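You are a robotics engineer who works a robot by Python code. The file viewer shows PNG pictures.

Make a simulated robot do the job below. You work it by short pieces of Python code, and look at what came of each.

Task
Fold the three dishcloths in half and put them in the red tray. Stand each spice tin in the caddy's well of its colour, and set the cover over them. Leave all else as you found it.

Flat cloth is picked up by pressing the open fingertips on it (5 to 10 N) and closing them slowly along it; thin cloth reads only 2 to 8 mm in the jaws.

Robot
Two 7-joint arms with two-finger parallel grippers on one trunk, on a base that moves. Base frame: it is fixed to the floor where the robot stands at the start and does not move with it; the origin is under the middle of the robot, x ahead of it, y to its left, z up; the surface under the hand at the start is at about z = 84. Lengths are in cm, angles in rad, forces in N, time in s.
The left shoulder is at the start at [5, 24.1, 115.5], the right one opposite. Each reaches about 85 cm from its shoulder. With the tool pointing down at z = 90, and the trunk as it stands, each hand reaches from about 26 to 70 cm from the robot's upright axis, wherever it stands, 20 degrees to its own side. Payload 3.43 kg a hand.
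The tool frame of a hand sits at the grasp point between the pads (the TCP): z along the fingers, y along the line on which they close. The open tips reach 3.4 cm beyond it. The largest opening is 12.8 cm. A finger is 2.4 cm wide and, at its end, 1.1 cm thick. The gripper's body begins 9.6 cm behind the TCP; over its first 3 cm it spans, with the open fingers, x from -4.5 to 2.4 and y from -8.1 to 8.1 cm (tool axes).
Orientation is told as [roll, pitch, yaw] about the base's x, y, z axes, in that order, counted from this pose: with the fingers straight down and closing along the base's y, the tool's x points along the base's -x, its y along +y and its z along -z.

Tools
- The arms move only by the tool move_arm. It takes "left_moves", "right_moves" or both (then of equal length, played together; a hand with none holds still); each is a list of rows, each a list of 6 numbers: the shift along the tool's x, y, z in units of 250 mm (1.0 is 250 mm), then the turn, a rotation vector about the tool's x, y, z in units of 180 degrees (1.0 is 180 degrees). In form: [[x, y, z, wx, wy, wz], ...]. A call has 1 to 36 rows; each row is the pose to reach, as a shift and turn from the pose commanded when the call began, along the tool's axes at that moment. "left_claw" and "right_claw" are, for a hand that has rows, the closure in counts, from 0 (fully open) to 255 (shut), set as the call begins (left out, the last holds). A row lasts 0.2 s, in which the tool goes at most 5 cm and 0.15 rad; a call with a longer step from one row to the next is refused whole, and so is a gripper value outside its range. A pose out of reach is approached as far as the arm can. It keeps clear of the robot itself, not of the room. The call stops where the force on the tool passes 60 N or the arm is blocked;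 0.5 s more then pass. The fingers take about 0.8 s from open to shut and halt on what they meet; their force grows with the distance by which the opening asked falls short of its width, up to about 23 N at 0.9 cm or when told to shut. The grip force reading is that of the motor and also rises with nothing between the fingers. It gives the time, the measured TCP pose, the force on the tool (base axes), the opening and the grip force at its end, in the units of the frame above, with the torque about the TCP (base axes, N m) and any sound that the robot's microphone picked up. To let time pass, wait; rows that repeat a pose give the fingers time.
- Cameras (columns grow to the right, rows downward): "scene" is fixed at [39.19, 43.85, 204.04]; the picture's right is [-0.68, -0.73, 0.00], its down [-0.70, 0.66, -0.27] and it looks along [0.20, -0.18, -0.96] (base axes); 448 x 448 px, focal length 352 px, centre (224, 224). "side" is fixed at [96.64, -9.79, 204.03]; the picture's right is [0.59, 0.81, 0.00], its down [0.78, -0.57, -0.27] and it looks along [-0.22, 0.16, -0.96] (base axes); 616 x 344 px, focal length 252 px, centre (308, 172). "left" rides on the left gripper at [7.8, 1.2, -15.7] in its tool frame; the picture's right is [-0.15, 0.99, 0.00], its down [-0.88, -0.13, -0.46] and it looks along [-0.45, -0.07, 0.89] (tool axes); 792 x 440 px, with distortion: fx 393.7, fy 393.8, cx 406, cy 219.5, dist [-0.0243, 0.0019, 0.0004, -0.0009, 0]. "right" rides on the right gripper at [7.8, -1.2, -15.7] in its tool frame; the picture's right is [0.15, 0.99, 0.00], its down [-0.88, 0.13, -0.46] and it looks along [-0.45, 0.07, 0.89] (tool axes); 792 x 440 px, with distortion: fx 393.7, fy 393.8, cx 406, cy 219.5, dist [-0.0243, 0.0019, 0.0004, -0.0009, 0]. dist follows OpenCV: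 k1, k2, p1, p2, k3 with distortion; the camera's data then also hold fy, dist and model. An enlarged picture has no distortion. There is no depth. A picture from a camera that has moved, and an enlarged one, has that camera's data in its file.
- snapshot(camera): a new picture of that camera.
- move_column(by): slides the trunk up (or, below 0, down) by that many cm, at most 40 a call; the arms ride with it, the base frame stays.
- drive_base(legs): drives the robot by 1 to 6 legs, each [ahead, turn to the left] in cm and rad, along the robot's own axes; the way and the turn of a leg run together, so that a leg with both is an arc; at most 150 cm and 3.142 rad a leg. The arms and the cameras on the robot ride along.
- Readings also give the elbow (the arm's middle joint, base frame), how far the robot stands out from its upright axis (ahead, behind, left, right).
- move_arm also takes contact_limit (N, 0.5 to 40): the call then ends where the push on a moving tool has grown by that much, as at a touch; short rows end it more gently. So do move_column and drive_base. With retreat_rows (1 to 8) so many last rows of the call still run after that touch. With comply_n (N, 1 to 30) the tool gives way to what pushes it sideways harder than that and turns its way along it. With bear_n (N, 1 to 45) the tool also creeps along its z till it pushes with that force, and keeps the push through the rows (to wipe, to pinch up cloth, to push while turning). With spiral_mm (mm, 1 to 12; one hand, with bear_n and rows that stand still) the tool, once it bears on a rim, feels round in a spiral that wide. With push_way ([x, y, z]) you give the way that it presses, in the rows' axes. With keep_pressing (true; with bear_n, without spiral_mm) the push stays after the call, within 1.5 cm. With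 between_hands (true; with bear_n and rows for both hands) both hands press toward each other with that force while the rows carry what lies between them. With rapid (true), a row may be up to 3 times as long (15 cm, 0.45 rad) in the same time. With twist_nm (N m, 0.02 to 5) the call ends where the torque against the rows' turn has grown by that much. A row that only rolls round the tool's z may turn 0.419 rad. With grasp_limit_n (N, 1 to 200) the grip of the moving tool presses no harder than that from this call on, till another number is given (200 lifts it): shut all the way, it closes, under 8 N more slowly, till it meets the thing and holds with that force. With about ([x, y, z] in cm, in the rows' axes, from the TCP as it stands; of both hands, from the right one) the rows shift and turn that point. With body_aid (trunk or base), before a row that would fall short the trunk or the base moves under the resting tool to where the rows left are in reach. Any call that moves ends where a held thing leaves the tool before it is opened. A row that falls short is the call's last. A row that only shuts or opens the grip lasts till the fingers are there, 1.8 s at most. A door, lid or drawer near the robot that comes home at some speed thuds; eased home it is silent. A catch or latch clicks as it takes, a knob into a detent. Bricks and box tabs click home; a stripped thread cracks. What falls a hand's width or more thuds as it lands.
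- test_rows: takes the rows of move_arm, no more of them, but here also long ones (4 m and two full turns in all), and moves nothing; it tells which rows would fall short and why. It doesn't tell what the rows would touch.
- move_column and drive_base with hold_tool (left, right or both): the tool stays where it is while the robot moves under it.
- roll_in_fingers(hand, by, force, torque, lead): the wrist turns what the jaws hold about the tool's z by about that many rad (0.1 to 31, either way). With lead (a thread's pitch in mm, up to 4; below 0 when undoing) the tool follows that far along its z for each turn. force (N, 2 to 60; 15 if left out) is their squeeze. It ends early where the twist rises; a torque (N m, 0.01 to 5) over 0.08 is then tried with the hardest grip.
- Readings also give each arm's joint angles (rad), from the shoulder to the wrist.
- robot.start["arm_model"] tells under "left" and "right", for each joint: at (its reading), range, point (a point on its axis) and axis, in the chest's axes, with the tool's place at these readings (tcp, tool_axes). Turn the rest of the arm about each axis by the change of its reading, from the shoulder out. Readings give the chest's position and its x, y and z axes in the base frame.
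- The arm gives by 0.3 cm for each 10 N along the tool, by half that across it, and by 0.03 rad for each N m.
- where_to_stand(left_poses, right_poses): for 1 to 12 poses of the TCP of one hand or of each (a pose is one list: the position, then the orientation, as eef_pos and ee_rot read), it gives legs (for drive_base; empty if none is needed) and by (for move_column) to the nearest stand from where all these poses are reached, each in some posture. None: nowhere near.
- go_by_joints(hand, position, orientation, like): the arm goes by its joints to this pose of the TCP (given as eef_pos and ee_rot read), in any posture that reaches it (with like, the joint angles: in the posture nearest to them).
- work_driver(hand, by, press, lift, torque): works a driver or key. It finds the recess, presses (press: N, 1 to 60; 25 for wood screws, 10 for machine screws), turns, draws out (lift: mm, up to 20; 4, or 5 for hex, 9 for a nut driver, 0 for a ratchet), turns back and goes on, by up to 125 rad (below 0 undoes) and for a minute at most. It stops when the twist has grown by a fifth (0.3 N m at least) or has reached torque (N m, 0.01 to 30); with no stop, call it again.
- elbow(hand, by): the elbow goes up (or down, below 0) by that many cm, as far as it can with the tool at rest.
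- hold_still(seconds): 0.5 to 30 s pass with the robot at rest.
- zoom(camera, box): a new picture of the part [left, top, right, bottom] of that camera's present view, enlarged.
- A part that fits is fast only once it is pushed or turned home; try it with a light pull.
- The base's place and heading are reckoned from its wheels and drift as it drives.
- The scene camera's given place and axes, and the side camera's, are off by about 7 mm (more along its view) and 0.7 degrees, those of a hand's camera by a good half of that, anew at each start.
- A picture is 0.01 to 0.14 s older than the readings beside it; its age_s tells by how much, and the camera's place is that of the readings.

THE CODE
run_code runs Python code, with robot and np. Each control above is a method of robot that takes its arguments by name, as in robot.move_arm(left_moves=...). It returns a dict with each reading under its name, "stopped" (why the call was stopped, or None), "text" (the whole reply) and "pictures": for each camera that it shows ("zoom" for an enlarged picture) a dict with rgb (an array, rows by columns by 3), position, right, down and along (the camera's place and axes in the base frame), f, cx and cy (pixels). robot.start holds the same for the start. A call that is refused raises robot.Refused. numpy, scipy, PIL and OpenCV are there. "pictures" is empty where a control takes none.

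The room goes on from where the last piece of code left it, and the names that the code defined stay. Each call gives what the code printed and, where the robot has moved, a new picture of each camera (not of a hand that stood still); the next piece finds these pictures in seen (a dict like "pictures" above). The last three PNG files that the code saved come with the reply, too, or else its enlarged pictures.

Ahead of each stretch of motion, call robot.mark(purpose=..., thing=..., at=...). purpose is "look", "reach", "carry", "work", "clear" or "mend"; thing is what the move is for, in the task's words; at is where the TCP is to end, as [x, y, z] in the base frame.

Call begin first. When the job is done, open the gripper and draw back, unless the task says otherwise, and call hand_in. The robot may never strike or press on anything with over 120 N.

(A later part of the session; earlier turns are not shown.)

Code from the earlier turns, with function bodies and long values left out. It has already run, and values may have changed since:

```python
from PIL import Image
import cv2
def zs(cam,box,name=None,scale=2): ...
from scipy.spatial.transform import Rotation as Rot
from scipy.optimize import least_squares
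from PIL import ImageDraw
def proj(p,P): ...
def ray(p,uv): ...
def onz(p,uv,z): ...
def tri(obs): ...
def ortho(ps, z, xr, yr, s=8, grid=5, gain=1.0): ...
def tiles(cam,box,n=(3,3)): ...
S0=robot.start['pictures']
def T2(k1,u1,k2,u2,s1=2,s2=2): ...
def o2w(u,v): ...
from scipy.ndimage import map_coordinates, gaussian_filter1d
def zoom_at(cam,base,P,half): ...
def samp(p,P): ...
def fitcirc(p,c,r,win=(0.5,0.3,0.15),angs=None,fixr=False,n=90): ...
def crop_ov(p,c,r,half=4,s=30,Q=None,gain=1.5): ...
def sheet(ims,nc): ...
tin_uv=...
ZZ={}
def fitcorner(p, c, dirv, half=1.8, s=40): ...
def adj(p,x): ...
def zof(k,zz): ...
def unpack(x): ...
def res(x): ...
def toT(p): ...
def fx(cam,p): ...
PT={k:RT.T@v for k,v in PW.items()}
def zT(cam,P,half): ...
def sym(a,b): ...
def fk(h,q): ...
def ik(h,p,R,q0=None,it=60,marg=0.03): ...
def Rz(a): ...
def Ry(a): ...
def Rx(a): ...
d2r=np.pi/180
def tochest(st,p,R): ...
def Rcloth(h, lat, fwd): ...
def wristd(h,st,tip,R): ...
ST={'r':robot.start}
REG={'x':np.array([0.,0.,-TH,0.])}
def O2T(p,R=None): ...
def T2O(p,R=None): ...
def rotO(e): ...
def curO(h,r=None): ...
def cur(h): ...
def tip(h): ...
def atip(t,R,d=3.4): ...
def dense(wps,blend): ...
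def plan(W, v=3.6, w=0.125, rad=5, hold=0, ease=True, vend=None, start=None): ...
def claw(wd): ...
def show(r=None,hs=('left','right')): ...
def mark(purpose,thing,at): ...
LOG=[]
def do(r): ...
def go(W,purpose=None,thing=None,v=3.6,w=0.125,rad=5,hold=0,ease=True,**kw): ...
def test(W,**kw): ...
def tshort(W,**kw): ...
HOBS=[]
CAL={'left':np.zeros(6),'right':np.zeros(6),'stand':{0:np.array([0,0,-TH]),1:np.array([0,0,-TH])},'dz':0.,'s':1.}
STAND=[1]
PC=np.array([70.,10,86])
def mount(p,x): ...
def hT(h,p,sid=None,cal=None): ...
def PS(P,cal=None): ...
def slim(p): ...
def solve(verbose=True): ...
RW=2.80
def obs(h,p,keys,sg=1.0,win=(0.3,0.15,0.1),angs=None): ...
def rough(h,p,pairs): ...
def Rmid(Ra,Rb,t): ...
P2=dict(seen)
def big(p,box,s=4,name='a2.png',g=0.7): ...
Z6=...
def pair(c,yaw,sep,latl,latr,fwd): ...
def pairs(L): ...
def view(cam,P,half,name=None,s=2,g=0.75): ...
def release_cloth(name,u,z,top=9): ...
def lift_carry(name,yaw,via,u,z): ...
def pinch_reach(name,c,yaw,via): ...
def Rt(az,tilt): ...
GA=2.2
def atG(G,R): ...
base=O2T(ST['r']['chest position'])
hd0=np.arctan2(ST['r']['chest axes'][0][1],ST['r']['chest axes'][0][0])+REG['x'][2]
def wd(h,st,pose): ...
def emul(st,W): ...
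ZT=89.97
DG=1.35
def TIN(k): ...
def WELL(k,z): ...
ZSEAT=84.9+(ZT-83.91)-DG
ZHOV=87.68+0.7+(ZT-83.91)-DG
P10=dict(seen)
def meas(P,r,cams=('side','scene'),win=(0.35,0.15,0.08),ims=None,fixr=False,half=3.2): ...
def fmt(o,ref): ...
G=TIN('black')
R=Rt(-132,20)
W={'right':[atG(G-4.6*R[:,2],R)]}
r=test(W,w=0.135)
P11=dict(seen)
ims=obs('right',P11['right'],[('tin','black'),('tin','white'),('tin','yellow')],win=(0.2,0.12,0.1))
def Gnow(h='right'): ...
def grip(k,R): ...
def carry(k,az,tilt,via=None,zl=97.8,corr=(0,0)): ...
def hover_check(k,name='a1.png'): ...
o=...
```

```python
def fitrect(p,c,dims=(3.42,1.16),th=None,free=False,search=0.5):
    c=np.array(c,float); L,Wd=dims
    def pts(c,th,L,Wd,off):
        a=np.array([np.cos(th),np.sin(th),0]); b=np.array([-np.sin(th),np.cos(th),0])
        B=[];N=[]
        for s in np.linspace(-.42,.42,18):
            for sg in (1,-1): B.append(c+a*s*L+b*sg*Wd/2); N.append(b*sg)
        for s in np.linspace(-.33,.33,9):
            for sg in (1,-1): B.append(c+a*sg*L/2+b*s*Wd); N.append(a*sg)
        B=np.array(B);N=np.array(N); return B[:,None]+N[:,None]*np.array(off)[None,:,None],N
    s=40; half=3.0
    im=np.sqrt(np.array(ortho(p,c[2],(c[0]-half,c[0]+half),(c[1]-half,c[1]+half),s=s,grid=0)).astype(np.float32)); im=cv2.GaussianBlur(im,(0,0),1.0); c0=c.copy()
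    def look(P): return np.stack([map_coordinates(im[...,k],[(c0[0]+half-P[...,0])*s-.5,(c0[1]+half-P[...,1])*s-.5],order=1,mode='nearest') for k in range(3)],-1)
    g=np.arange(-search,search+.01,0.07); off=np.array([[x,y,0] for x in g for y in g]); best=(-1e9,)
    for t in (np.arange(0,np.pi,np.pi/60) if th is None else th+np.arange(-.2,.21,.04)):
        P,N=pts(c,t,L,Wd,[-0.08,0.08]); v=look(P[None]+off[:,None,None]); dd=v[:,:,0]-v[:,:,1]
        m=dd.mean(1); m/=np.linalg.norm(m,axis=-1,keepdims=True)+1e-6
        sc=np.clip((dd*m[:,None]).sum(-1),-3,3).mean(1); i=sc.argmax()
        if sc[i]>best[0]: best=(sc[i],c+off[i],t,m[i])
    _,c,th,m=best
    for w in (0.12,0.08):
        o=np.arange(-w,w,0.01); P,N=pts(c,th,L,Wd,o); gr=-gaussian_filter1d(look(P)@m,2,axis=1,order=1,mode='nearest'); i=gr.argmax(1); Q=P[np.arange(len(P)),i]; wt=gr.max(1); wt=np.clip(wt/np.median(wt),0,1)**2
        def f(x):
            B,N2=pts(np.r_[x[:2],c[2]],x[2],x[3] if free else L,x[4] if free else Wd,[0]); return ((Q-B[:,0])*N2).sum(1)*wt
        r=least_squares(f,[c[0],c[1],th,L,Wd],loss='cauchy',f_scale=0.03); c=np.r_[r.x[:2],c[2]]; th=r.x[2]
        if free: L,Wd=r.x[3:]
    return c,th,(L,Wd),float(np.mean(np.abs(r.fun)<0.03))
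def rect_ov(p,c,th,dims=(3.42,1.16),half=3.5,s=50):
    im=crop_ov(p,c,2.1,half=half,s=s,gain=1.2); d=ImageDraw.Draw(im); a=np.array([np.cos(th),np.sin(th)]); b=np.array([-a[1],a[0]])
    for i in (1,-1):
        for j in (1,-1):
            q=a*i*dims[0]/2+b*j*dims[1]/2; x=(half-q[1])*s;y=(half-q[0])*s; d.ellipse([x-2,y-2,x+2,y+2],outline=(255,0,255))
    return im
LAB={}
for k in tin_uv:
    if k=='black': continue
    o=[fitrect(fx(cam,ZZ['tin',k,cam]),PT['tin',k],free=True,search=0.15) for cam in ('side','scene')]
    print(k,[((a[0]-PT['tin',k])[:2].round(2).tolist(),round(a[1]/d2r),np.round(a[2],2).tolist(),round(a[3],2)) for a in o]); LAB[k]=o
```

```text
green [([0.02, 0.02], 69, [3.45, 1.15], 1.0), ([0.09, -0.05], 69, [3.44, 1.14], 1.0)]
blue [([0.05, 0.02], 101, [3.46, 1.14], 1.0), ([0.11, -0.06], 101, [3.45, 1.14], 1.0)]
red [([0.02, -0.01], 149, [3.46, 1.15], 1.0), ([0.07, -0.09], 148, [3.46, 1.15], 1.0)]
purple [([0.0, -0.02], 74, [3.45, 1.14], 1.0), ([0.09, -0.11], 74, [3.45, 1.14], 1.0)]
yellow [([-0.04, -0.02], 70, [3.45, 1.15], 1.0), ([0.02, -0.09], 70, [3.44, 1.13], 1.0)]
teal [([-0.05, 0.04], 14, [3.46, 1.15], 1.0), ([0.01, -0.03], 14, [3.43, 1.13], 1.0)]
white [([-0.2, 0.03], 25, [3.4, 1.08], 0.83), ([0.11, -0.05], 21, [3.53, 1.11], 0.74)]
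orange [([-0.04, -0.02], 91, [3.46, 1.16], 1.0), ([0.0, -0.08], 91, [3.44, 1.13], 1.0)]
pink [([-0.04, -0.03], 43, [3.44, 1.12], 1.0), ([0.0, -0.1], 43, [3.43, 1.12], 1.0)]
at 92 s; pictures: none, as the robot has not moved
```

```python
LD=(3.45,1.14); ZL=ZT+0.13
for k in LAB:
    if k!='white':
        X,e=tri([(fx(cam,S0[cam]),proj(fx(cam,S0[cam]),o[0])[0]) for cam,o in zip(('side','scene'),LAB[k])]); PT['lab',k]=X; print(k,X.round(2),end='; ')
def localcam(h,p,keys,verbose=True):
    q=hT(h,p); ob=[]
    for k in keys:
        P=PS(PT['well',k]); c,r,e,Q=fitcirc(q,P,RW,win=(0.3,0.15,0.1)); inl=np.mean(np.abs(np.hypot(Q[:,0]-c[0],Q[:,1]-c[1])-r)<0.04)
        if verbose: print('  well',k,(c-P)[:2].round(2),round(r,2),round(inl,2),end=';')
        if inl>0.6 and abs(r-RW)<0.06: ob.append((k,P,proj(q,c)[0]))
    f=lambda x:np.r_[np.concatenate([(proj(adj(q,x),P)[0]-uv)/0.4 for k,P,uv in ob]+[[]]),x[:3]/0.1,x[3:]/0.003]
    s=least_squares(f,np.zeros(6)); 
    if verbose: print('\n  cam corr',s.x[:3].round(2),(s.x[3:]/d2r).round(2))
    return adj(q,s.x),ob
def hover_check(k,wells,name='a1.png',keep=True):
    G=Gnow(); R=cur('right')[1]; top=np.array([G[0],G[1],G[2]+DG+0.13]); w=PS(PT['well',k])
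    ph=robot.snapshot(camera='right')['pictures']['right']; q,ob=localcam('right',ph,wells)
    if keep:
        for kk,P,uv in ob: HOBS.append(('right',STAND[0],slim(ph),('well',kk),PT['well',kk].copy(),uv,1.0))
    ps=zT('side',top,28)
    if k=='white':
        a=fitcirc(ps,top-[0,0,.13],2.1,win=(0.3,0.12,0.08)); b=fitcirc(q,top-[0,0,.13],2.1,win=(0.3,0.12,0.08)); a=(a[0],0,0,a[2]); b=(b[0],0,0,b[2])
    else:
        a=fitrect(ps,top,LD); b=fitrect(q,top,LD,th=a[1],search=0.7)
    ca=PS(a[0]); ps2=dict(ps); ps2['position']=PS(ps['position'])
    X,e=tri([(ps2,proj(ps2,ca)[0]),(q,proj(q,b[0])[0])])
    print('kin',(top-w)[:2].round(2),'z',round(top[2],2),'| side',(ca-w)[:2].round(2),round(a[3],2),'| hand',(b[0]-w)[:2].round(2),round(b[3],2),'| tri',(X-w)[:2].round(2),'z',round(X[2],2),e)
    im=Image.fromarray(ph['rgb']).crop((300,30,510,260)).resize((840,920),Image.LANCZOS); d=ImageDraw.Draw(im); t=np.linspace(0,2*np.pi,48,endpoint=False)
    for zz,rr,col,cc in ((X[2]-0.13,2.1,(0,255,0),X),(X[2]-6.19,2.1,(0,255,255),X),(87.68,2.8,(255,255,0),w),(87.68,2.17,(255,0,255),w)):
        for u,v in proj(q,np.c_[cc[0]+rr*np.cos(t),cc[1]+rr*np.sin(t),zz+0*t]): x=(u-300)*4;y=(v-30)*4; d.ellipse([x-1,y-1,x+1,y+1],fill=col)
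    o=Image.new('RGB',(840+455,920)); o.paste(im,(0,0)); o.paste(rect_ov(ps,a[0],a[1],LD,s=65),(840,0)); o.paste(rect_ov(q,b[0],b[1],LD,s=65),(840,460)); o.save(name)
    return X-w,ca-w,b[0]-w
off=hover_check('black',['blue','green','pink','teal','purple'])
```

```text
green [105.7    2.36  90.1 ]; blue [101.66 -17.57  90.09]; red [104.4  -38.38  90.08]; purple [106.25 -46.35  90.12]; yellow [ 66.27 -36.05  90.08]; teal [ 63.32 -23.09  90.08]; orange [ 55.66 -37.49  90.05]; pink [ 55.75 -46.61  90.06];   well blue [ 0.03 -0.08] 2.78 0.94;  well green [ 0.03 -0.1 ] 2.78 1.0;  well pink [ 0.06 -0.07] 2.82 1.0;  well teal [ 0.03 -0.09] 2.76 1.0;  well purple [ 0.04 -0.1 ] 2.78 1.0;
  cam corr [-0.01  0.05  0.  ] [0.08 0.06 0.02]
kin [ 0.16 -0.13] z 94.5 | side [ 0.24 -0.04] 0.96 | hand [ 0.13 -0.05] 1.0 | tri [ 0.23 -0.04] z 94.4 [0.0, 0.0]
at 92 s; pictures: a1.png
```

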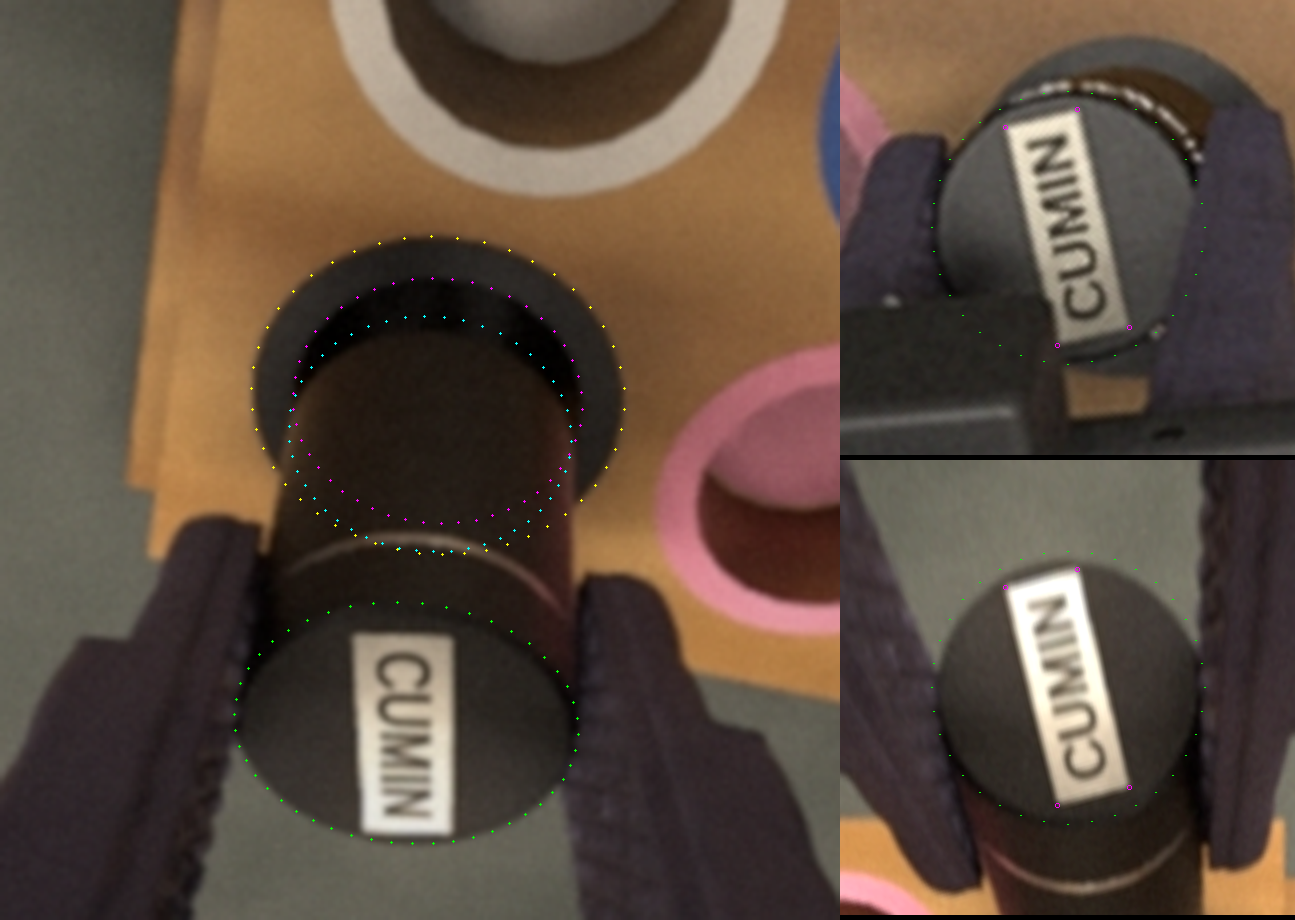

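```python
def foot(q,X,zb,span=50):
    # near-side silhouette of the tin's foot: radial offset from r=2.1 per angle
    a0=np.arctan2(*(q['position'][:2]-X[:2])[::-1]); th=a0+np.linspace(-span,span,11)*d2r; rr=np.arange(1.55,2.5,0.01)
    P=np.r_[X[:2],zb]+np.stack([np.cos(th)[:,None]*rr,np.sin(th)[:,None]*rr,0*th[:,None]*rr],-1)
    g=np.linalg.norm(gaussian_filter1d(np.sqrt(samp(q,P)),4,axis=1,order=1,mode='nearest'),axis=-1); return (rr[g.argmax(1)]-2.1).round(2)
for nm,P_,k in (('P11',P11,'white'),('P11',P11,'yellow'),('P10',P10,'black'),('P10',P10,'teal'),('P10',P10,'yellow')):
    print(nm,k,foot(hT('right',P_['right']),PS(PT['tin',k]),83.91))
ph=robot.snapshot(camera='right')['pictures']['right']; q,_=localcam('right',ph,['blue','green','pink','teal','purple'],False)
X=off[0]+PS(PT['well','black']); print('held',foot(q,X,X[2]-6.19))
p,R=cur('right'); print(Rot.from_matrix(R@Rt(5,20).T).as_rotvec()/d2r)
z=robot.zoom(camera='right',box=[330,70,490,170])['pictures']['zoom']; Image.fromarray((255*(z['rgb']/255)**0.5).astype(np.uint8)).save('a1.png')
```

```text
P11 white [-0.06 -0.08 -0.09 -0.1  -0.11 -0.1  -0.11 -0.11 -0.11 -0.11 -0.27]
P11 yellow [-0.27 -0.33 -0.35 -0.33 -0.37 -0.38 -0.37 -0.37 -0.37 -0.29 -0.28]
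P10 black [-0.06 -0.07 -0.08 -0.09 -0.1  -0.11 -0.1  -0.1  -0.09 -0.08 -0.09]
P10 teal [-0.13 -0.17 -0.2  -0.19 -0.19 -0.22 -0.21 -0.19 -0.22 -0.18 -0.16]
P10 yellow [-0.3  -0.35 -0.44 -0.37 -0.4  -0.46 -0.35 -0.27 -0.4  -0.38 -0.37]
held [ 0.34 -0.13 -0.17 -0.27 -0.2  -0.22 -0.24 -0.27 -0.2   0.31  0.23]
[ 0.09731281  0.12706014 -0.24699268]
at 92 s; pictures: a1.png
```

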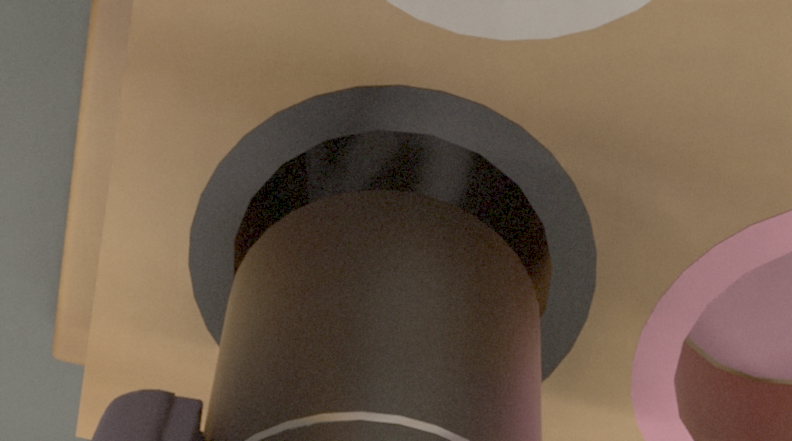

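```python
def insert(k,off,extra=0.03):
    p,R=cur('right'); bottom=off[2]+PS(PT['well',k])[2]-6.19; d=np.array([-off[0],-off[1],0.]); dz=bottom-84.9+extra
    rows=[np.r_[(d+[0,0,-z])@R/25,0,0,0].round(6).tolist() for z in [0.12,0.3]+list(np.linspace(0.7,dz-0.25,6))+[dz]]
    mark('carry',k+' spice tin',p+d-[0,0,dz])
    r=do(robot.move_arm(right_moves=rows,contact_limit=7)); show(r,['right']); p2=cur('right')[0]
    print('  went',(p2-p).round(2),'asked',(d-[0,0,dz]).round(2)); return p[2]-p2[2]>dz-0.35
ok=insert('black',off[0]); print(ok)
```

```text
t 94.1 stopped: None
  right tcp [84.54 -4.45 91.83] tip [85.69 -4.35 88.63] z [ 0.34  0.03 -0.94] F [0.6, -1.0, 0.1] w 4.07 g 15.9 q [ 1.6  -0.14 -1.71  0.79 -1.65  1.2  -2.52]
   ["right joints allow a turn about the tool's z of: [5.585, -0.349]"]
  went [-0.28 -0.02 -3.26] asked [-0.23  0.04 -3.34]
True
at 94 s; pictures: scene, right, side
```

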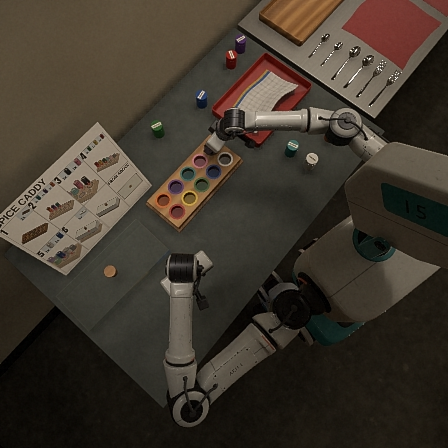

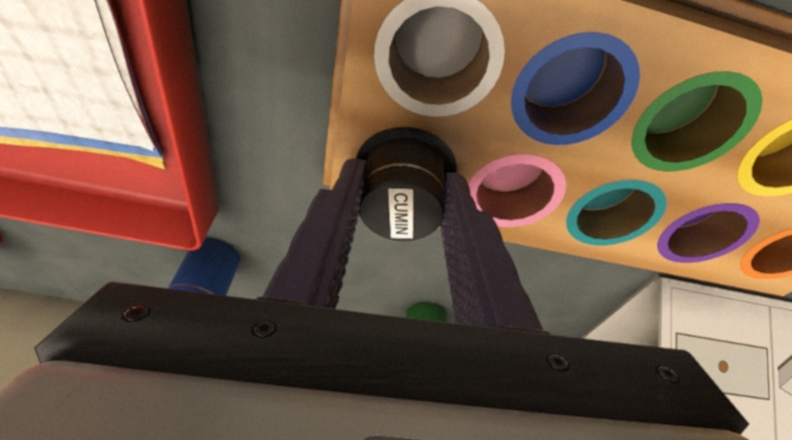

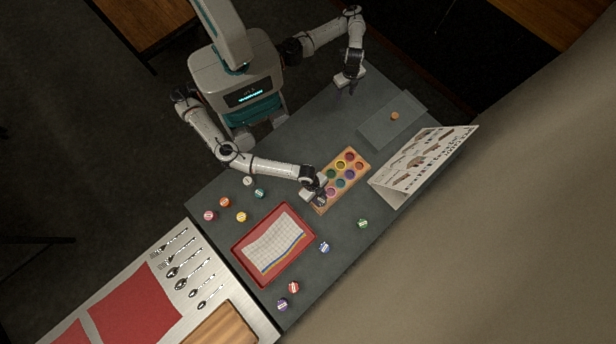

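```python
def leave(name,wd=5.2):
    mark('clear',name,cur('right')[0]+[0,0,5])
    r=do(robot.move_arm(right_moves=[Z6],right_claw=claw(wd))); return r['right_width']>wd-0.3
def reach(k,az,tilt,via=None,wd=None,back=4.6):
    G0=Gnow(); R0_=cur('right')[1]; G=TIN(k); R=Rt(az,tilt); pre=G-back/np.cos(tilt*d2r)*0.94*R[:,2]
    d=pre-G0; d[2]=0; d/=np.linalg.norm(d)
    ws=[atG(G0+[0,0,7.2]-1.0*R0_[:,2]*[1,1,0],R0_)]+(via or [])+[atG(pre-3.0*R[:,2]-2*d+[0,0,0.8],R),atG(pre,R)]
    W={'right':ws}; vv=[3]+[4.4]*(len(ws)-2)+[2.2]; rad=[2.2]+[5]*(len(ws)-3)+[3,2]
    r=test(W,v=vv,w=0.135,rad=rad)
    if 'every row' not in r['text']: return False
    kw={} if wd is None else {'right_claw':claw(wd)}
    r=go(W,'reach',k+' spice tin',v=vv,w=0.135,rad=rad,**kw); return not r['stopped']
def check_tin(k,name='a2.png'):
    ph=robot.snapshot(camera='right')['pictures']['right']; q=hT('right',ph); P=PS(PT['tin',k]); ps=zT('side',P,28)
    if k=='white':
        res=[]
        for p_,P_ in ((q,P),(ps,PT['tin',k])):
            c,r,e,Q=fitcirc(p_,P_,2.1,win=(0.3,0.15,0.08)); res.append((c,0,0,float(np.mean(np.abs(np.hypot(Q[:,0]-c[0],Q[:,1]-c[1])-r)<0.04))))
        a,b=res
    else:
        a=fitrect(q,np.r_[P[:2],ZL],LD); b=fitrect(ps,np.r_[PT['tin',k][:2],ZL],LD)
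    ea=(a[0]-P)[:2]; eb=(b[0]-PT['tin',k])[:2]
    print('check',k,'hand',ea.round(2),round(a[3],2),'side',eb.round(2),round(b[3],2))
    sheet([rect_ov(q,a[0],a[1],LD,half=6,s=30),rect_ov(ps,b[0],b[1],LD,half=6,s=30)],2).save(name)
    lat=abs(ea@cur('right')[1][:2,1])
    if a[3]>0.8 and k!='white' and np.linalg.norm(ea)<0.3 and cur('right')[1][2,2]<-0.85: HOBS.append(('right',STAND[0],slim(ph),('tin',k),np.r_[PT['tin',k][:2],ZL],proj(q,a[0])[0],1.0))
    return (a[3]>0.75 and np.linalg.norm(ea)<0.35 and lat<0.22) or (b[3]>0.85 and np.linalg.norm(eb)<0.12 and lat<0.25)
if leave('black spice tin',5.8) and reach('white',0,20) and check_tin('white'):
    if grip('white',Rt(0,20)) and carry('white',5,20,corr=(-0.08,0)):
        off=hover_check('white',['blue','green','pink','teal','yellow'])
```

```text
14 rows: every row is in reach
t 98.2 stopped: None
  right tcp [ 52.78 -23.25  94.95] tip [ 53.95 -23.24  91.76] z [ 0.35  0.   -0.94] F [1.2, 0.0, 1.1] w 5.8 g 0.0 q [ 1.81  1.06 -1.76  2.46 -1.81  1.34 -1.97]
   ["right joints allow a turn about the tool's z of: [5.061, -1.047]"]
check white hand [ 0.   -0.03] 1.0 side [0.02 0.01] 1.0
t 99.6 stopped: None
  right tcp [ 54.35 -23.25  90.61] tip [ 55.52 -23.25  87.42] z [ 0.34  0.   -0.94] F [1.1, -1.6, -0.4] w 5.8 g 0.1 q [ 1.69  1.01 -1.82  2.4  -1.96  1.28 -1.94]
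   ["right joints allow a turn about the tool's z of: [5.061, -1.047]"]
t 100.7 stopped: None
  right tcp [ 54.38 -23.27  90.66] tip [ 55.54 -23.29  87.46] z [ 0.34 -0.01 -0.94] F [1.2, -2.1, -0.7] w 4.1 g 15.7 q [ 1.7   1.   -1.82  2.39 -1.96  1.29 -1.94]
   ["right joints allow a turn about the tool's z of: [5.061, -1.047]"]
  G-target [ 0.02 -0.03 -0.03]
15 rows: every row is in reach
t 104.2 stopped: None
  right tcp [78.11 -4.26 95.2 ] tip [79.26 -4.16 92.  ] z [ 0.34  0.03 -0.94] F [0.7, -0.9, 0.0] w 4.1 g 16.1 q [ 1.7   0.05 -1.7   1.25 -1.68  1.27 -2.26]
   ["right joints allow a turn about the tool's z of: [5.236, -0.698]"]
  well blue [ 0.01 -0.1 ] 2.77 1.0;  well green [ 0.01 -0.12] 2.77 1.0;  well pink [ 0.03 -0.04] 2.77 0.56;  well teal [ 0.01 -0.11] 2.74 1.0;  well yellow [ 0.05 -0.09] 2.8 0.99;
  cam corr [-0.01  0.07  0.01] [0.01 0.   0.08]
kin [-0.15  0.05] z 94.61 | side [-0.14  0.17] 0.02 | hand [-0.13  0.15] 0.01 | tri [-0.14  0.15] z 94.48 [0.0, 0.0]
at 104 s; pictures: scene, right, side, a2.png, a1.png
```

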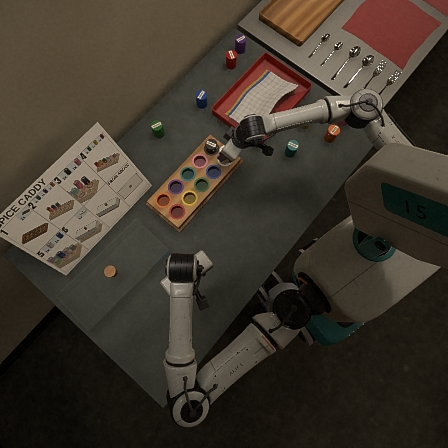

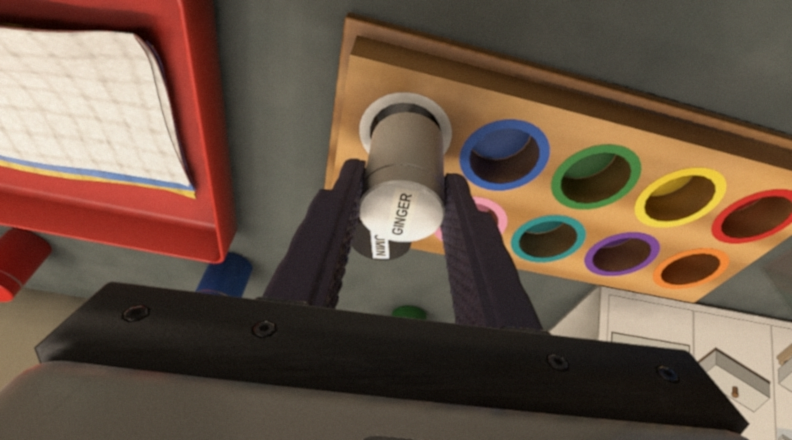

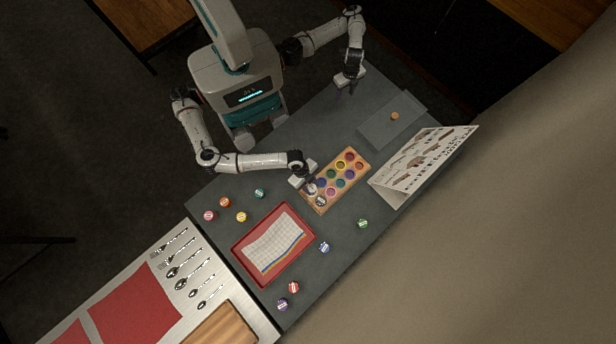

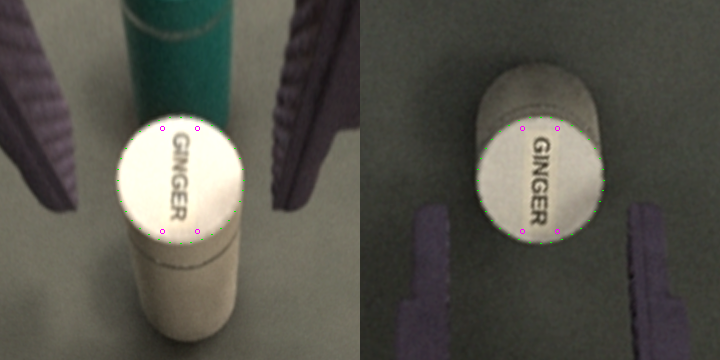

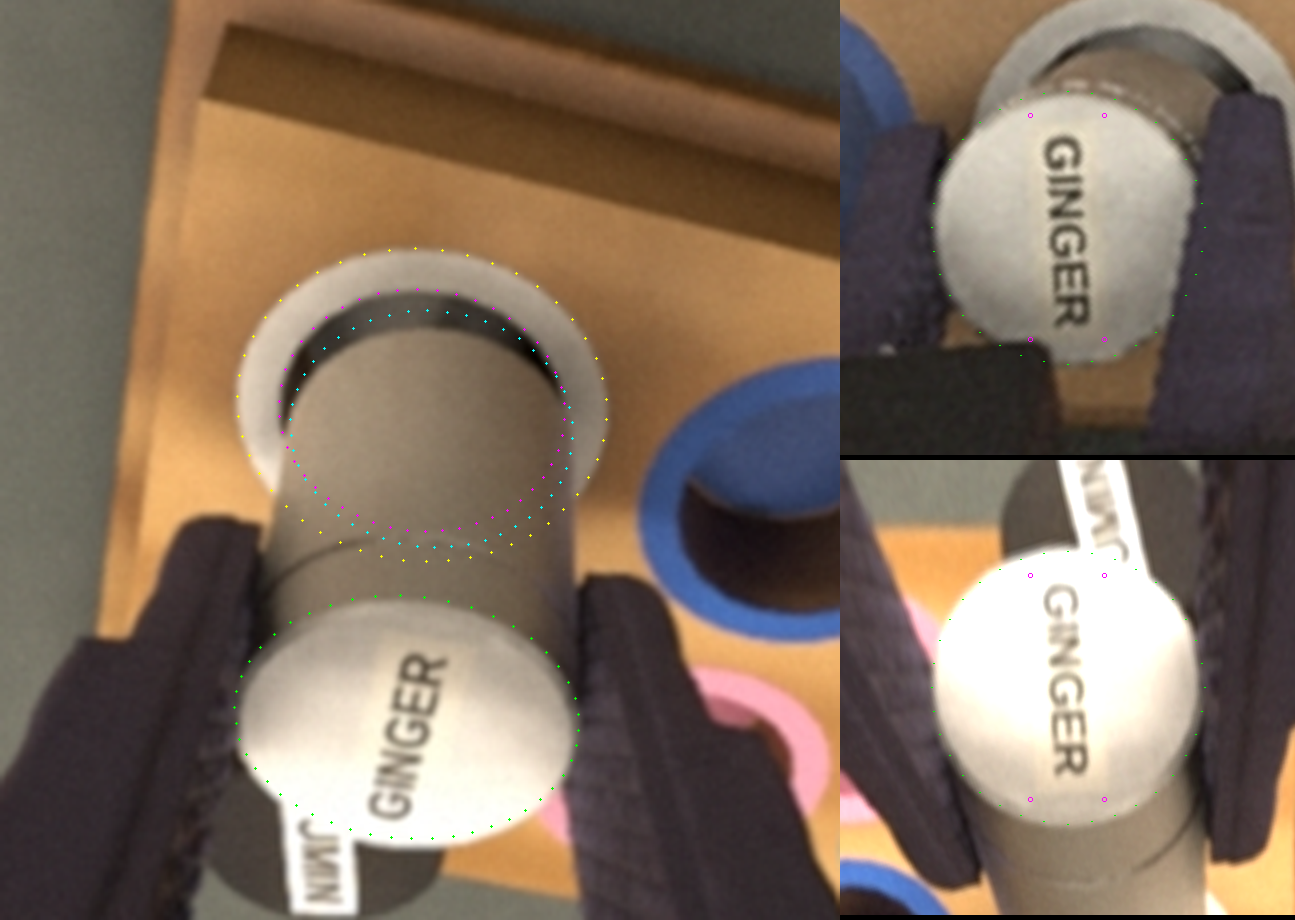

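```python
ok=insert('white',off[0]+[0,0,0.1]); print(ok)
```

```text
t 106.6 stopped: None
  right tcp [78.3  -4.42 91.73] tip [79.45 -4.31 88.53] z [ 0.34  0.03 -0.94] F [1.2, -1.2, 0.1] w 4.1 g 16.2 q [ 1.64  0.05 -1.74  1.25 -1.72  1.22 -2.25]
   ["right joints allow a turn about the tool's z of: [5.76, -0.698]"]
  went [ 0.19 -0.15 -3.47] asked [ 0.14 -0.15 -3.52]
True
at 107 s; pictures: scene, right, side
```

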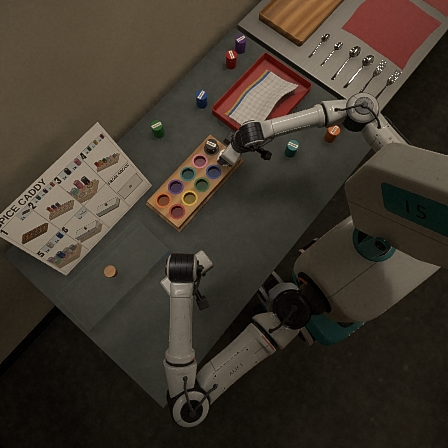

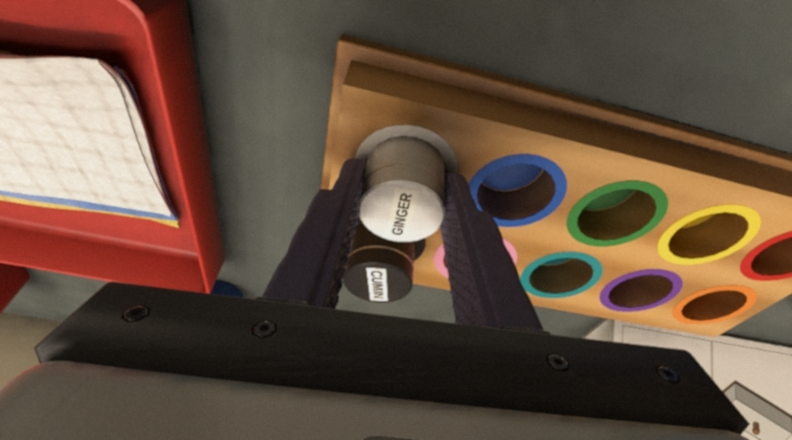

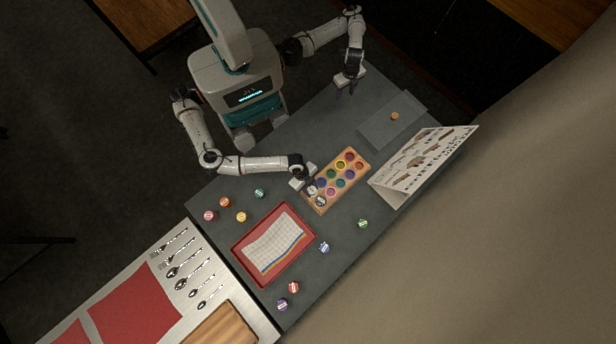

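```python
st=(base[0],base[1],hd0)
for k,azp,azw,t in (('pink',-5,8,24),('pink',-5,5,26),('teal',0,8,30),('teal',0,10,32),('yellow',0,15,24)):
    G=TIN(k); R=Rt(azp,t); R2=Rt(azw,t)
    W={'right':[atG(Gnow()+[0,0,8],cur('right')[1]),atG(G-8*R[:,2],R),atG(G,R),atG(G+[0,0,9],R),atG(WELL(k,97.8),R2),atG(WELL(k,ZSEAT),R2)]}
    print(k,t,round(wd('right',st,atG(G,R)),1),round(wd('right',st,atG(WELL(k,97),R2)),1),tshort(W,v=8,w=0.25,rad=0.5))
```

```text
pink 24 35.7 58.4 every row is in reach
pink 26 35.1 57.8 every row is in reach
teal 30 30.3 58.6 right hand would fall short: row 12, 13, 14 (row 12: the arm would meet the robot's body; short by 1.0 cm and 0.0 rad; no clear posture reaches the last pose from here; it does with the base 10.0 cm ahead and 0.0 to the left; it does with the tool turned by [0
teal 32 29.6 57.7 right hand would fall short: row 13, 14 (row 13: the arm would meet the robot's body; short by 4.6 cm and 0.0 rad; no clear posture reaches the last pose from here; it does with the base 10.0 cm ahead and 0.0 to the left; it does with the tool turned by [0.209
yellow 24 38.7 58.3 right hand would fall short: row 15, 16, 17 (row 15: the arm would meet the robot's body; short by 3.6 cm and 0.017 rad; no clear posture reaches the last pose from here; it does with the tool turned by [0.227, 0.087, 0.105] rad about the base axes; with body_
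at 107 s; pictures: scene, side
```

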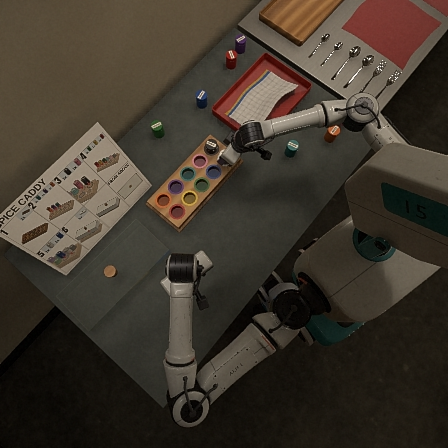

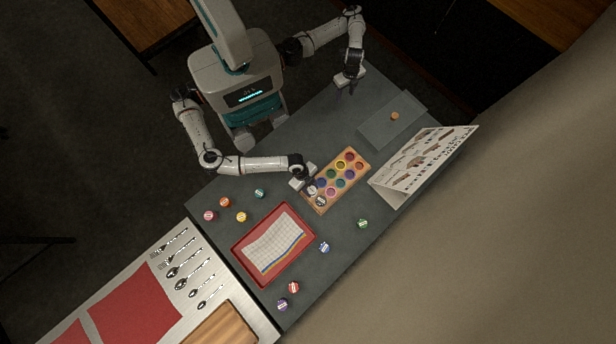

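```python
q=hT('right',P2['right'],sid=1); r2=LOG[1]
pO,RO=curO('right',r2); x=CAL['stand'][1]; pT=Rz(x[2])@pO+[x[0],x[1],CAL['dz']]; RT_=Rz(x[2])@RO
for nm,uv in (('tip inner L',(356.5,160)),('tip outer L',(336,159)),('before step',(322.5,188)),('step',(310,188.5)),('further',(290,220)),('base',(249,295)),('tip inner R',(455,175)),('tip outer R',(473,178)),('before step R',(489,212)),('step R',(501,215))):
    d=RT_.T@ray(q,uv)[0]; o=RT_.T@(q['position']-pT); t=(1.2-o[0])/d[0]; print(nm,(o+t*d).round(2))
```

```text
tip inner L [ 1.2  -2.53  3.38]
tip outer L [ 1.2  -3.55  3.08]
before step [ 1.2 -3.5 -0.8]
step [ 1.2  -3.98 -1.03]
further [ 1.2  -4.05 -3.96]
base [ 1.2  -3.99 -8.18]
tip inner R [1.2  2.69 3.3 ]
tip outer R [1.2  3.65 3.25]
before step R [ 1.2   3.73 -0.85]
step R [ 1.2   4.24 -0.99]
at 107 s; pictures: none, as the robot has not moved
```

```python
solve(False)
if leave('white spice tin',5.8) and reach('pink',-10,25) and check_tin('pink'):
    if grip('pink',Rt(-10,25)) and carry('pink',3,25,zl=98.3,corr=(0,-0.05)):
        off=hover_check('pink',['blue','green','teal','yellow','purple'])
```

```text
17 rows: every row is in reach
t 111.3 stopped: None
  right tcp [ 52.88 -45.89  95.12] tip [ 54.29 -46.15  92.04] z [ 0.41 -0.08 -0.91] F [0.0, 0.1, 1.4] w 5.8 g 0.0 q [ 1.79  1.6  -1.75  2.13 -1.75  1.22 -2.66]
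   ["right joints allow a turn about the tool's z of: [5.585, -0.349]"]
check pink hand [-0.07  0.  ] 1.0 side [-0.02  0.  ] 1.0
t 112.5 stopped: None
  right tcp [ 54.89 -46.24  90.58] tip [ 56.29 -46.49  87.49] z [ 0.41 -0.07 -0.91] F [0.8, -0.5, 1.9] w 5.8 g 0.1 q [ 1.69  1.52 -1.81  2.06 -1.83  1.08 -2.63]
   ["right joints allow a turn about the tool's z of: [5.585, -0.349]"]
t 113.5 stopped: None
  right tcp [ 54.88 -46.26  90.59] tip [ 56.28 -46.51  87.5 ] z [ 0.41 -0.07 -0.91] F [0.8, -0.9, 1.9] w 4.1 g 16.3 q [ 1.69  1.52 -1.81  2.06 -1.83  1.08 -2.63]
   ["right joints allow a turn about the tool's z of: [5.585, -0.349]"]
  G-target [-0.02  0.02 -0.03]
22 rows: every row is in reach
t 118.4 stopped: None
  right tcp [84.55  2.04 95.17] tip [86.01  2.1  92.1 ] z [ 0.43  0.02 -0.9 ] F [-0.6, 0.2, 0.2] w 4.1 g 15.6 q [ 1.65 -0.27 -1.7   0.78 -1.72  1.2  -2.35]
   ["right joints allow a turn about the tool's z of: [5.411, -0.524]"]
  well blue [-0.04 -0.03] 2.79 0.78;  well green [-0.02 -0.03] 2.78 0.86;  well teal [-0.04 -0.04] 2.76 1.0;  well yellow [-0.   -0.03] 2.79 1.0;  well purple [-0.03 -0.06] 2.78 1.0;
  cam corr [0.01 0.02 0.02] [-0.02 -0.04  0.09]
kin [ 0.08 -0.09] z 94.67 | side [ 0.04 -0.02] 0.98 | hand [0.1  0.01] 1.0 | tri [ 0.05 -0.01] z 94.7 [0.02, 0.02]
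at 118 s; pictures: scene, right, side, a2.png, a1.png
```

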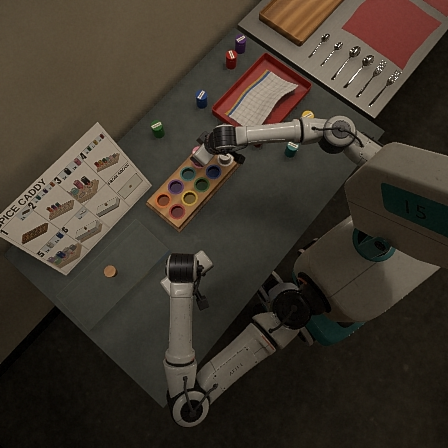

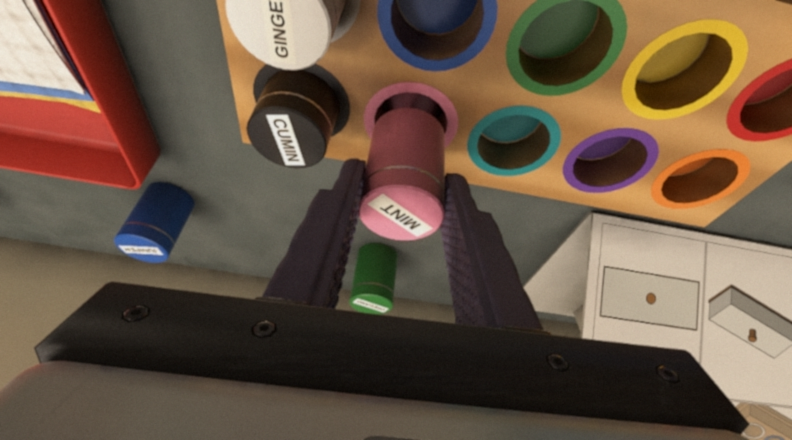

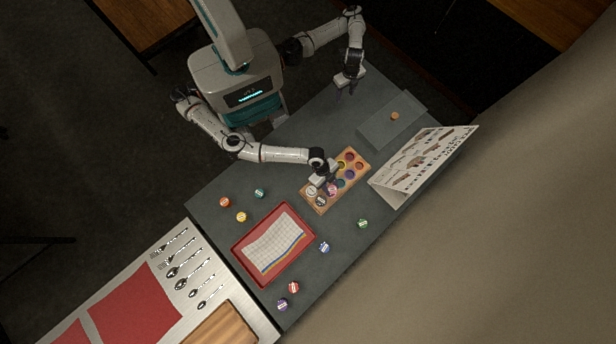

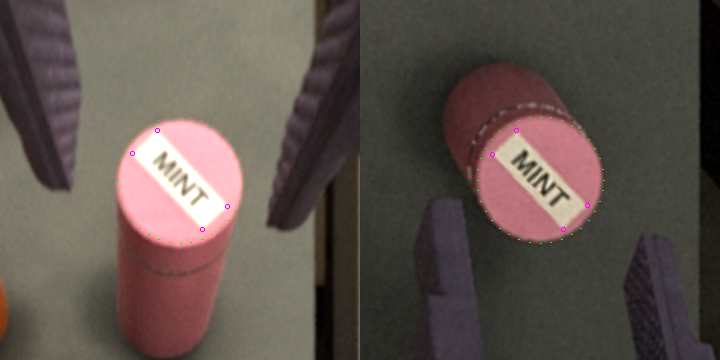

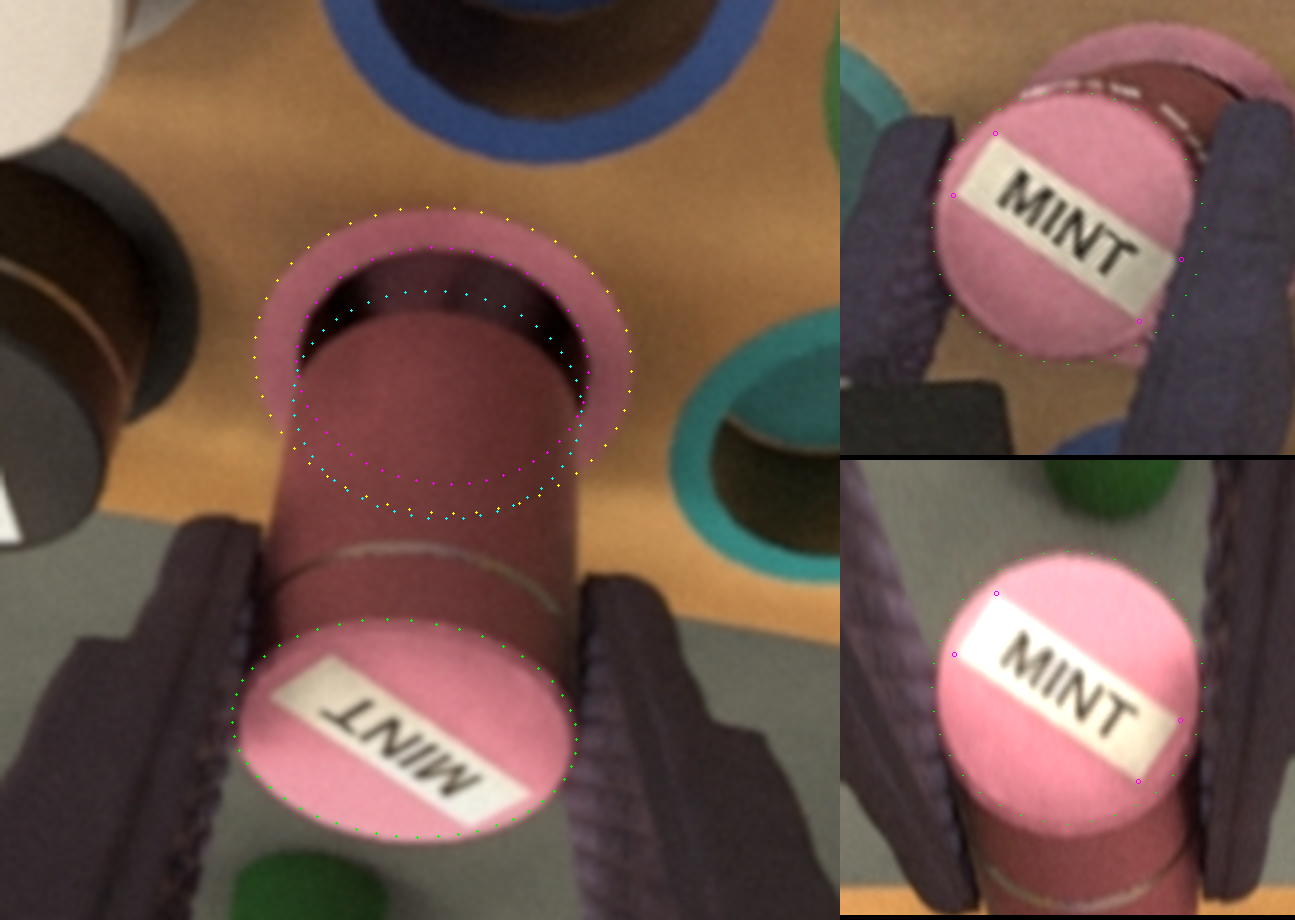

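```python
ok=insert('pink',off[0]); print(ok)
if ok and leave('pink spice tin',5.0):
    p,R=cur('right')
    go({'right':[(p+[-0.5,0,6.5],R)]},'clear','pink spice tin',v=2.6)
    mark('reach','green spice tin',cur('right')[0])
    r=do(robot.drive_base(legs=[[0,37.5*d2r]],hold_tool='right')); show(); print(r['robot x, y, heading'],r['chest position'])
    STAND[0]=3; CAL['stand'][3]=CAL['stand'][2].copy()
```

```text
t 120.5 stopped: None
  right tcp [84.51  2.03 91.61] tip [85.97  2.09 88.54] z [ 0.43  0.02 -0.9 ] F [-0.7, 0.2, 1.8] w 4.1 g 15.8 q [ 1.59 -0.27 -1.74  0.77 -1.75  1.15 -2.33]
   ["right joints allow a turn about the tool's z of: [5.411, -0.524]"]
  went [-0.04 -0.01 -3.56] asked [-0.05  0.01 -3.64]
True
t 122.7 stopped: None
  right tcp [84.05  1.99 98.1 ] tip [85.51  2.05 95.03] z [ 0.43  0.02 -0.9 ] F [0.5, -0.1, -1.0] w 5.0 g 0.1 q [ 1.71 -0.25 -1.67  0.81 -1.7   1.24 -2.34]
   ["right joints allow a turn about the tool's z of: [5.411, -0.524]"]
t 128.7 stopped: None
  left tcp [ 31.58  51.28 103.1 ] tip [31.57 51.29 99.7 ] z [-0.  0. -1.] F [-2.2, -1.6, -0.4] w 6.16 g 0.2 q [ 1.51  1.7  -1.07  2.3  -1.26  1.89 -2.44]
  right tcp [84.02  1.63 98.02] tip [85.47  1.69 94.95] z [ 0.43  0.02 -0.9 ] F [0.9, -0.2, 0.1] w 5.0 g 0.0 q [ 1.84  0.81 -1.81  1.76 -1.82  1.37 -1.82]
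[20.75, 6.98, 0.502] [21.15, 6.86, 115.56]
at 129 s; pictures: scene, right, left, side
```

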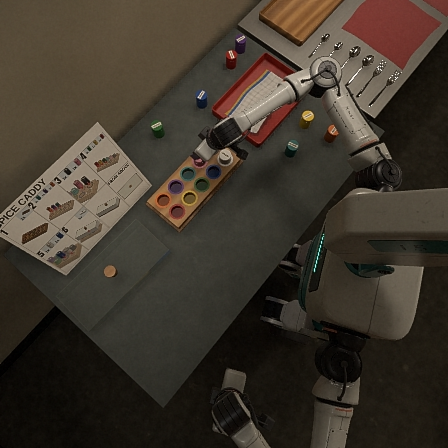

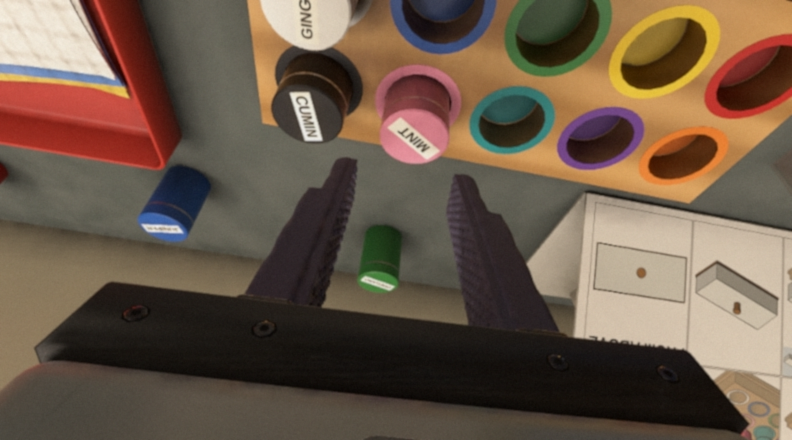

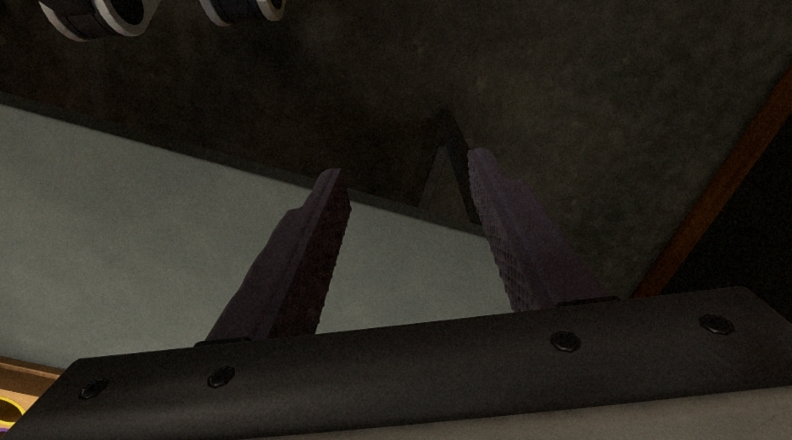

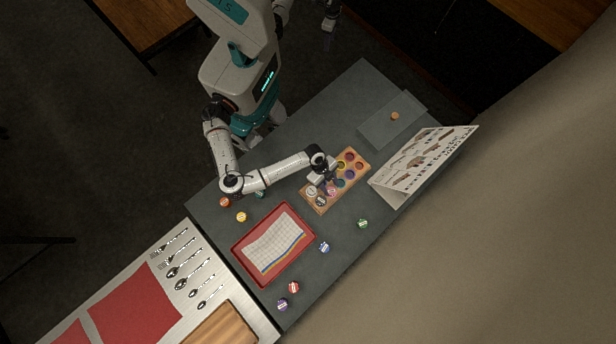

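```python
P12=dict(seen); n0=len(HOBS)
rough('right',P12['right'],[(('well','teal'),(512,119)),(('well','orange'),(683,156)),(('well','yellow'),(665,50))]); solve(False); del HOBS[n0:]
ims=obs('right',P12['right'],[('well',k) for k in ('green','yellow','teal','purple','orange','red')]+[('tin','blue')],win=(0.25,0.12,0.1)); solve(); sheet(ims,7).save('a3.png')
base=O2T(ST['r']['chest position']); hd0=np.arctan2(ST['r']['chest axes'][0][1],ST['r']['chest axes'][0][0])+REG['x'][2]; st=(base[0],base[1],hd0); print(base,hd0/d2r)
for k,az,t in (('green',12,35),('red',-18,35),('purple',-23,48),('blue',-2,22)): print(k,round(wd('right',st,atG(TIN(k),Rt(az,t))),1),round(wd('right',st,atG(TIN(k)+[0,0,9],Rt(az,t))),1))
def reach_from_air(k,az,tilt,wd=5.8,back=4.6):
    G=TIN(k); R=Rt(az,tilt); pre=G-back/np.cos(tilt*d2r)*0.94*R[:,2]
    W={'right':[atG(pre-3.0*R[:,2],R),atG(pre,R)]}; r=test(W,v=[4,2.2],w=0.135,rad=3)
    if 'every row' not in r['text']: return False
    return not go(W,'reach',k+' spice tin',v=[4,2.2],w=0.135,rad=3,right_claw=claw(wd))['stopped']
if reach_from_air('green',12,35): print(check_tin('green'))
```

```text
right ('well', 'green') [0.31 0.06] 2.79 0.013
right ('well', 'yellow') [0.31 0.08] 2.8 0.006
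right ('well', 'teal') [0.31 0.1 ] 2.76 0.006
right ('well', 'purple') [0.3  0.09] 2.78 0.007
right ('well', 'orange') [0.27 0.1 ] 2.8 0.015
right ('well', 'red') [0.26 0.06] 2.78 0.01
right ('tin', 'blue') [0.04 0.04] 1.83 0.03
left [-0.16  0.2   0.64] [-0.16 -0.02 -0.26] sd [0.06 0.05 0.06]
right [ 0.18  0.15 -0.63] [ 0.3  -0.01 -0.33] sd [0.04 0.06 0.04]
dz 0.02 +- 0.06 s 0.9975 stand {1: ([0.23, 0.17], np.float64(0.15)), 2: ([0.24, 0.21], np.float64(-0.01)), 3: ([0.37, -0.44], np.float64(0.43))} sd [0.053 0.253 0.003]
rms 0.41 worst [('left', 2, ('cor', 'w_fl'), [-1.4, -0.2]), ('left', 1, ('cor', 'b_nl'), [-0.8, -0.9]), ('right', 3, ('tin', 'blue'), [0.5, 1.1]), ('right', 2, ('tin', 'teal'), [-0.5, 1.0])]
[ 22.14165187   4.08333872 115.58264321] 22.622442216843236
green 57.5 57.3
red 57.2 57.0
purple 57.9 57.1
blue 55.9 56.2
7 rows: every row is in reach
t 130.5 stopped: None
  right tcp [101.43   1.54  94.69] tip [103.33   1.95  91.9 ] z [ 0.56  0.12 -0.82] F [0.9, -1.0, 0.4] w 5.8 g 0.0 q [ 1.65  0.64 -1.78  1.09 -1.85  0.98 -2.38]
   ["right joints allow a turn about the tool's z of: [5.585, -0.524]"]
check green hand [0.13 0.19] 1.0 side [ 0. -0.] 1.0
True
at 131 s; pictures: scene, right, side, a3.png, a2.png
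```

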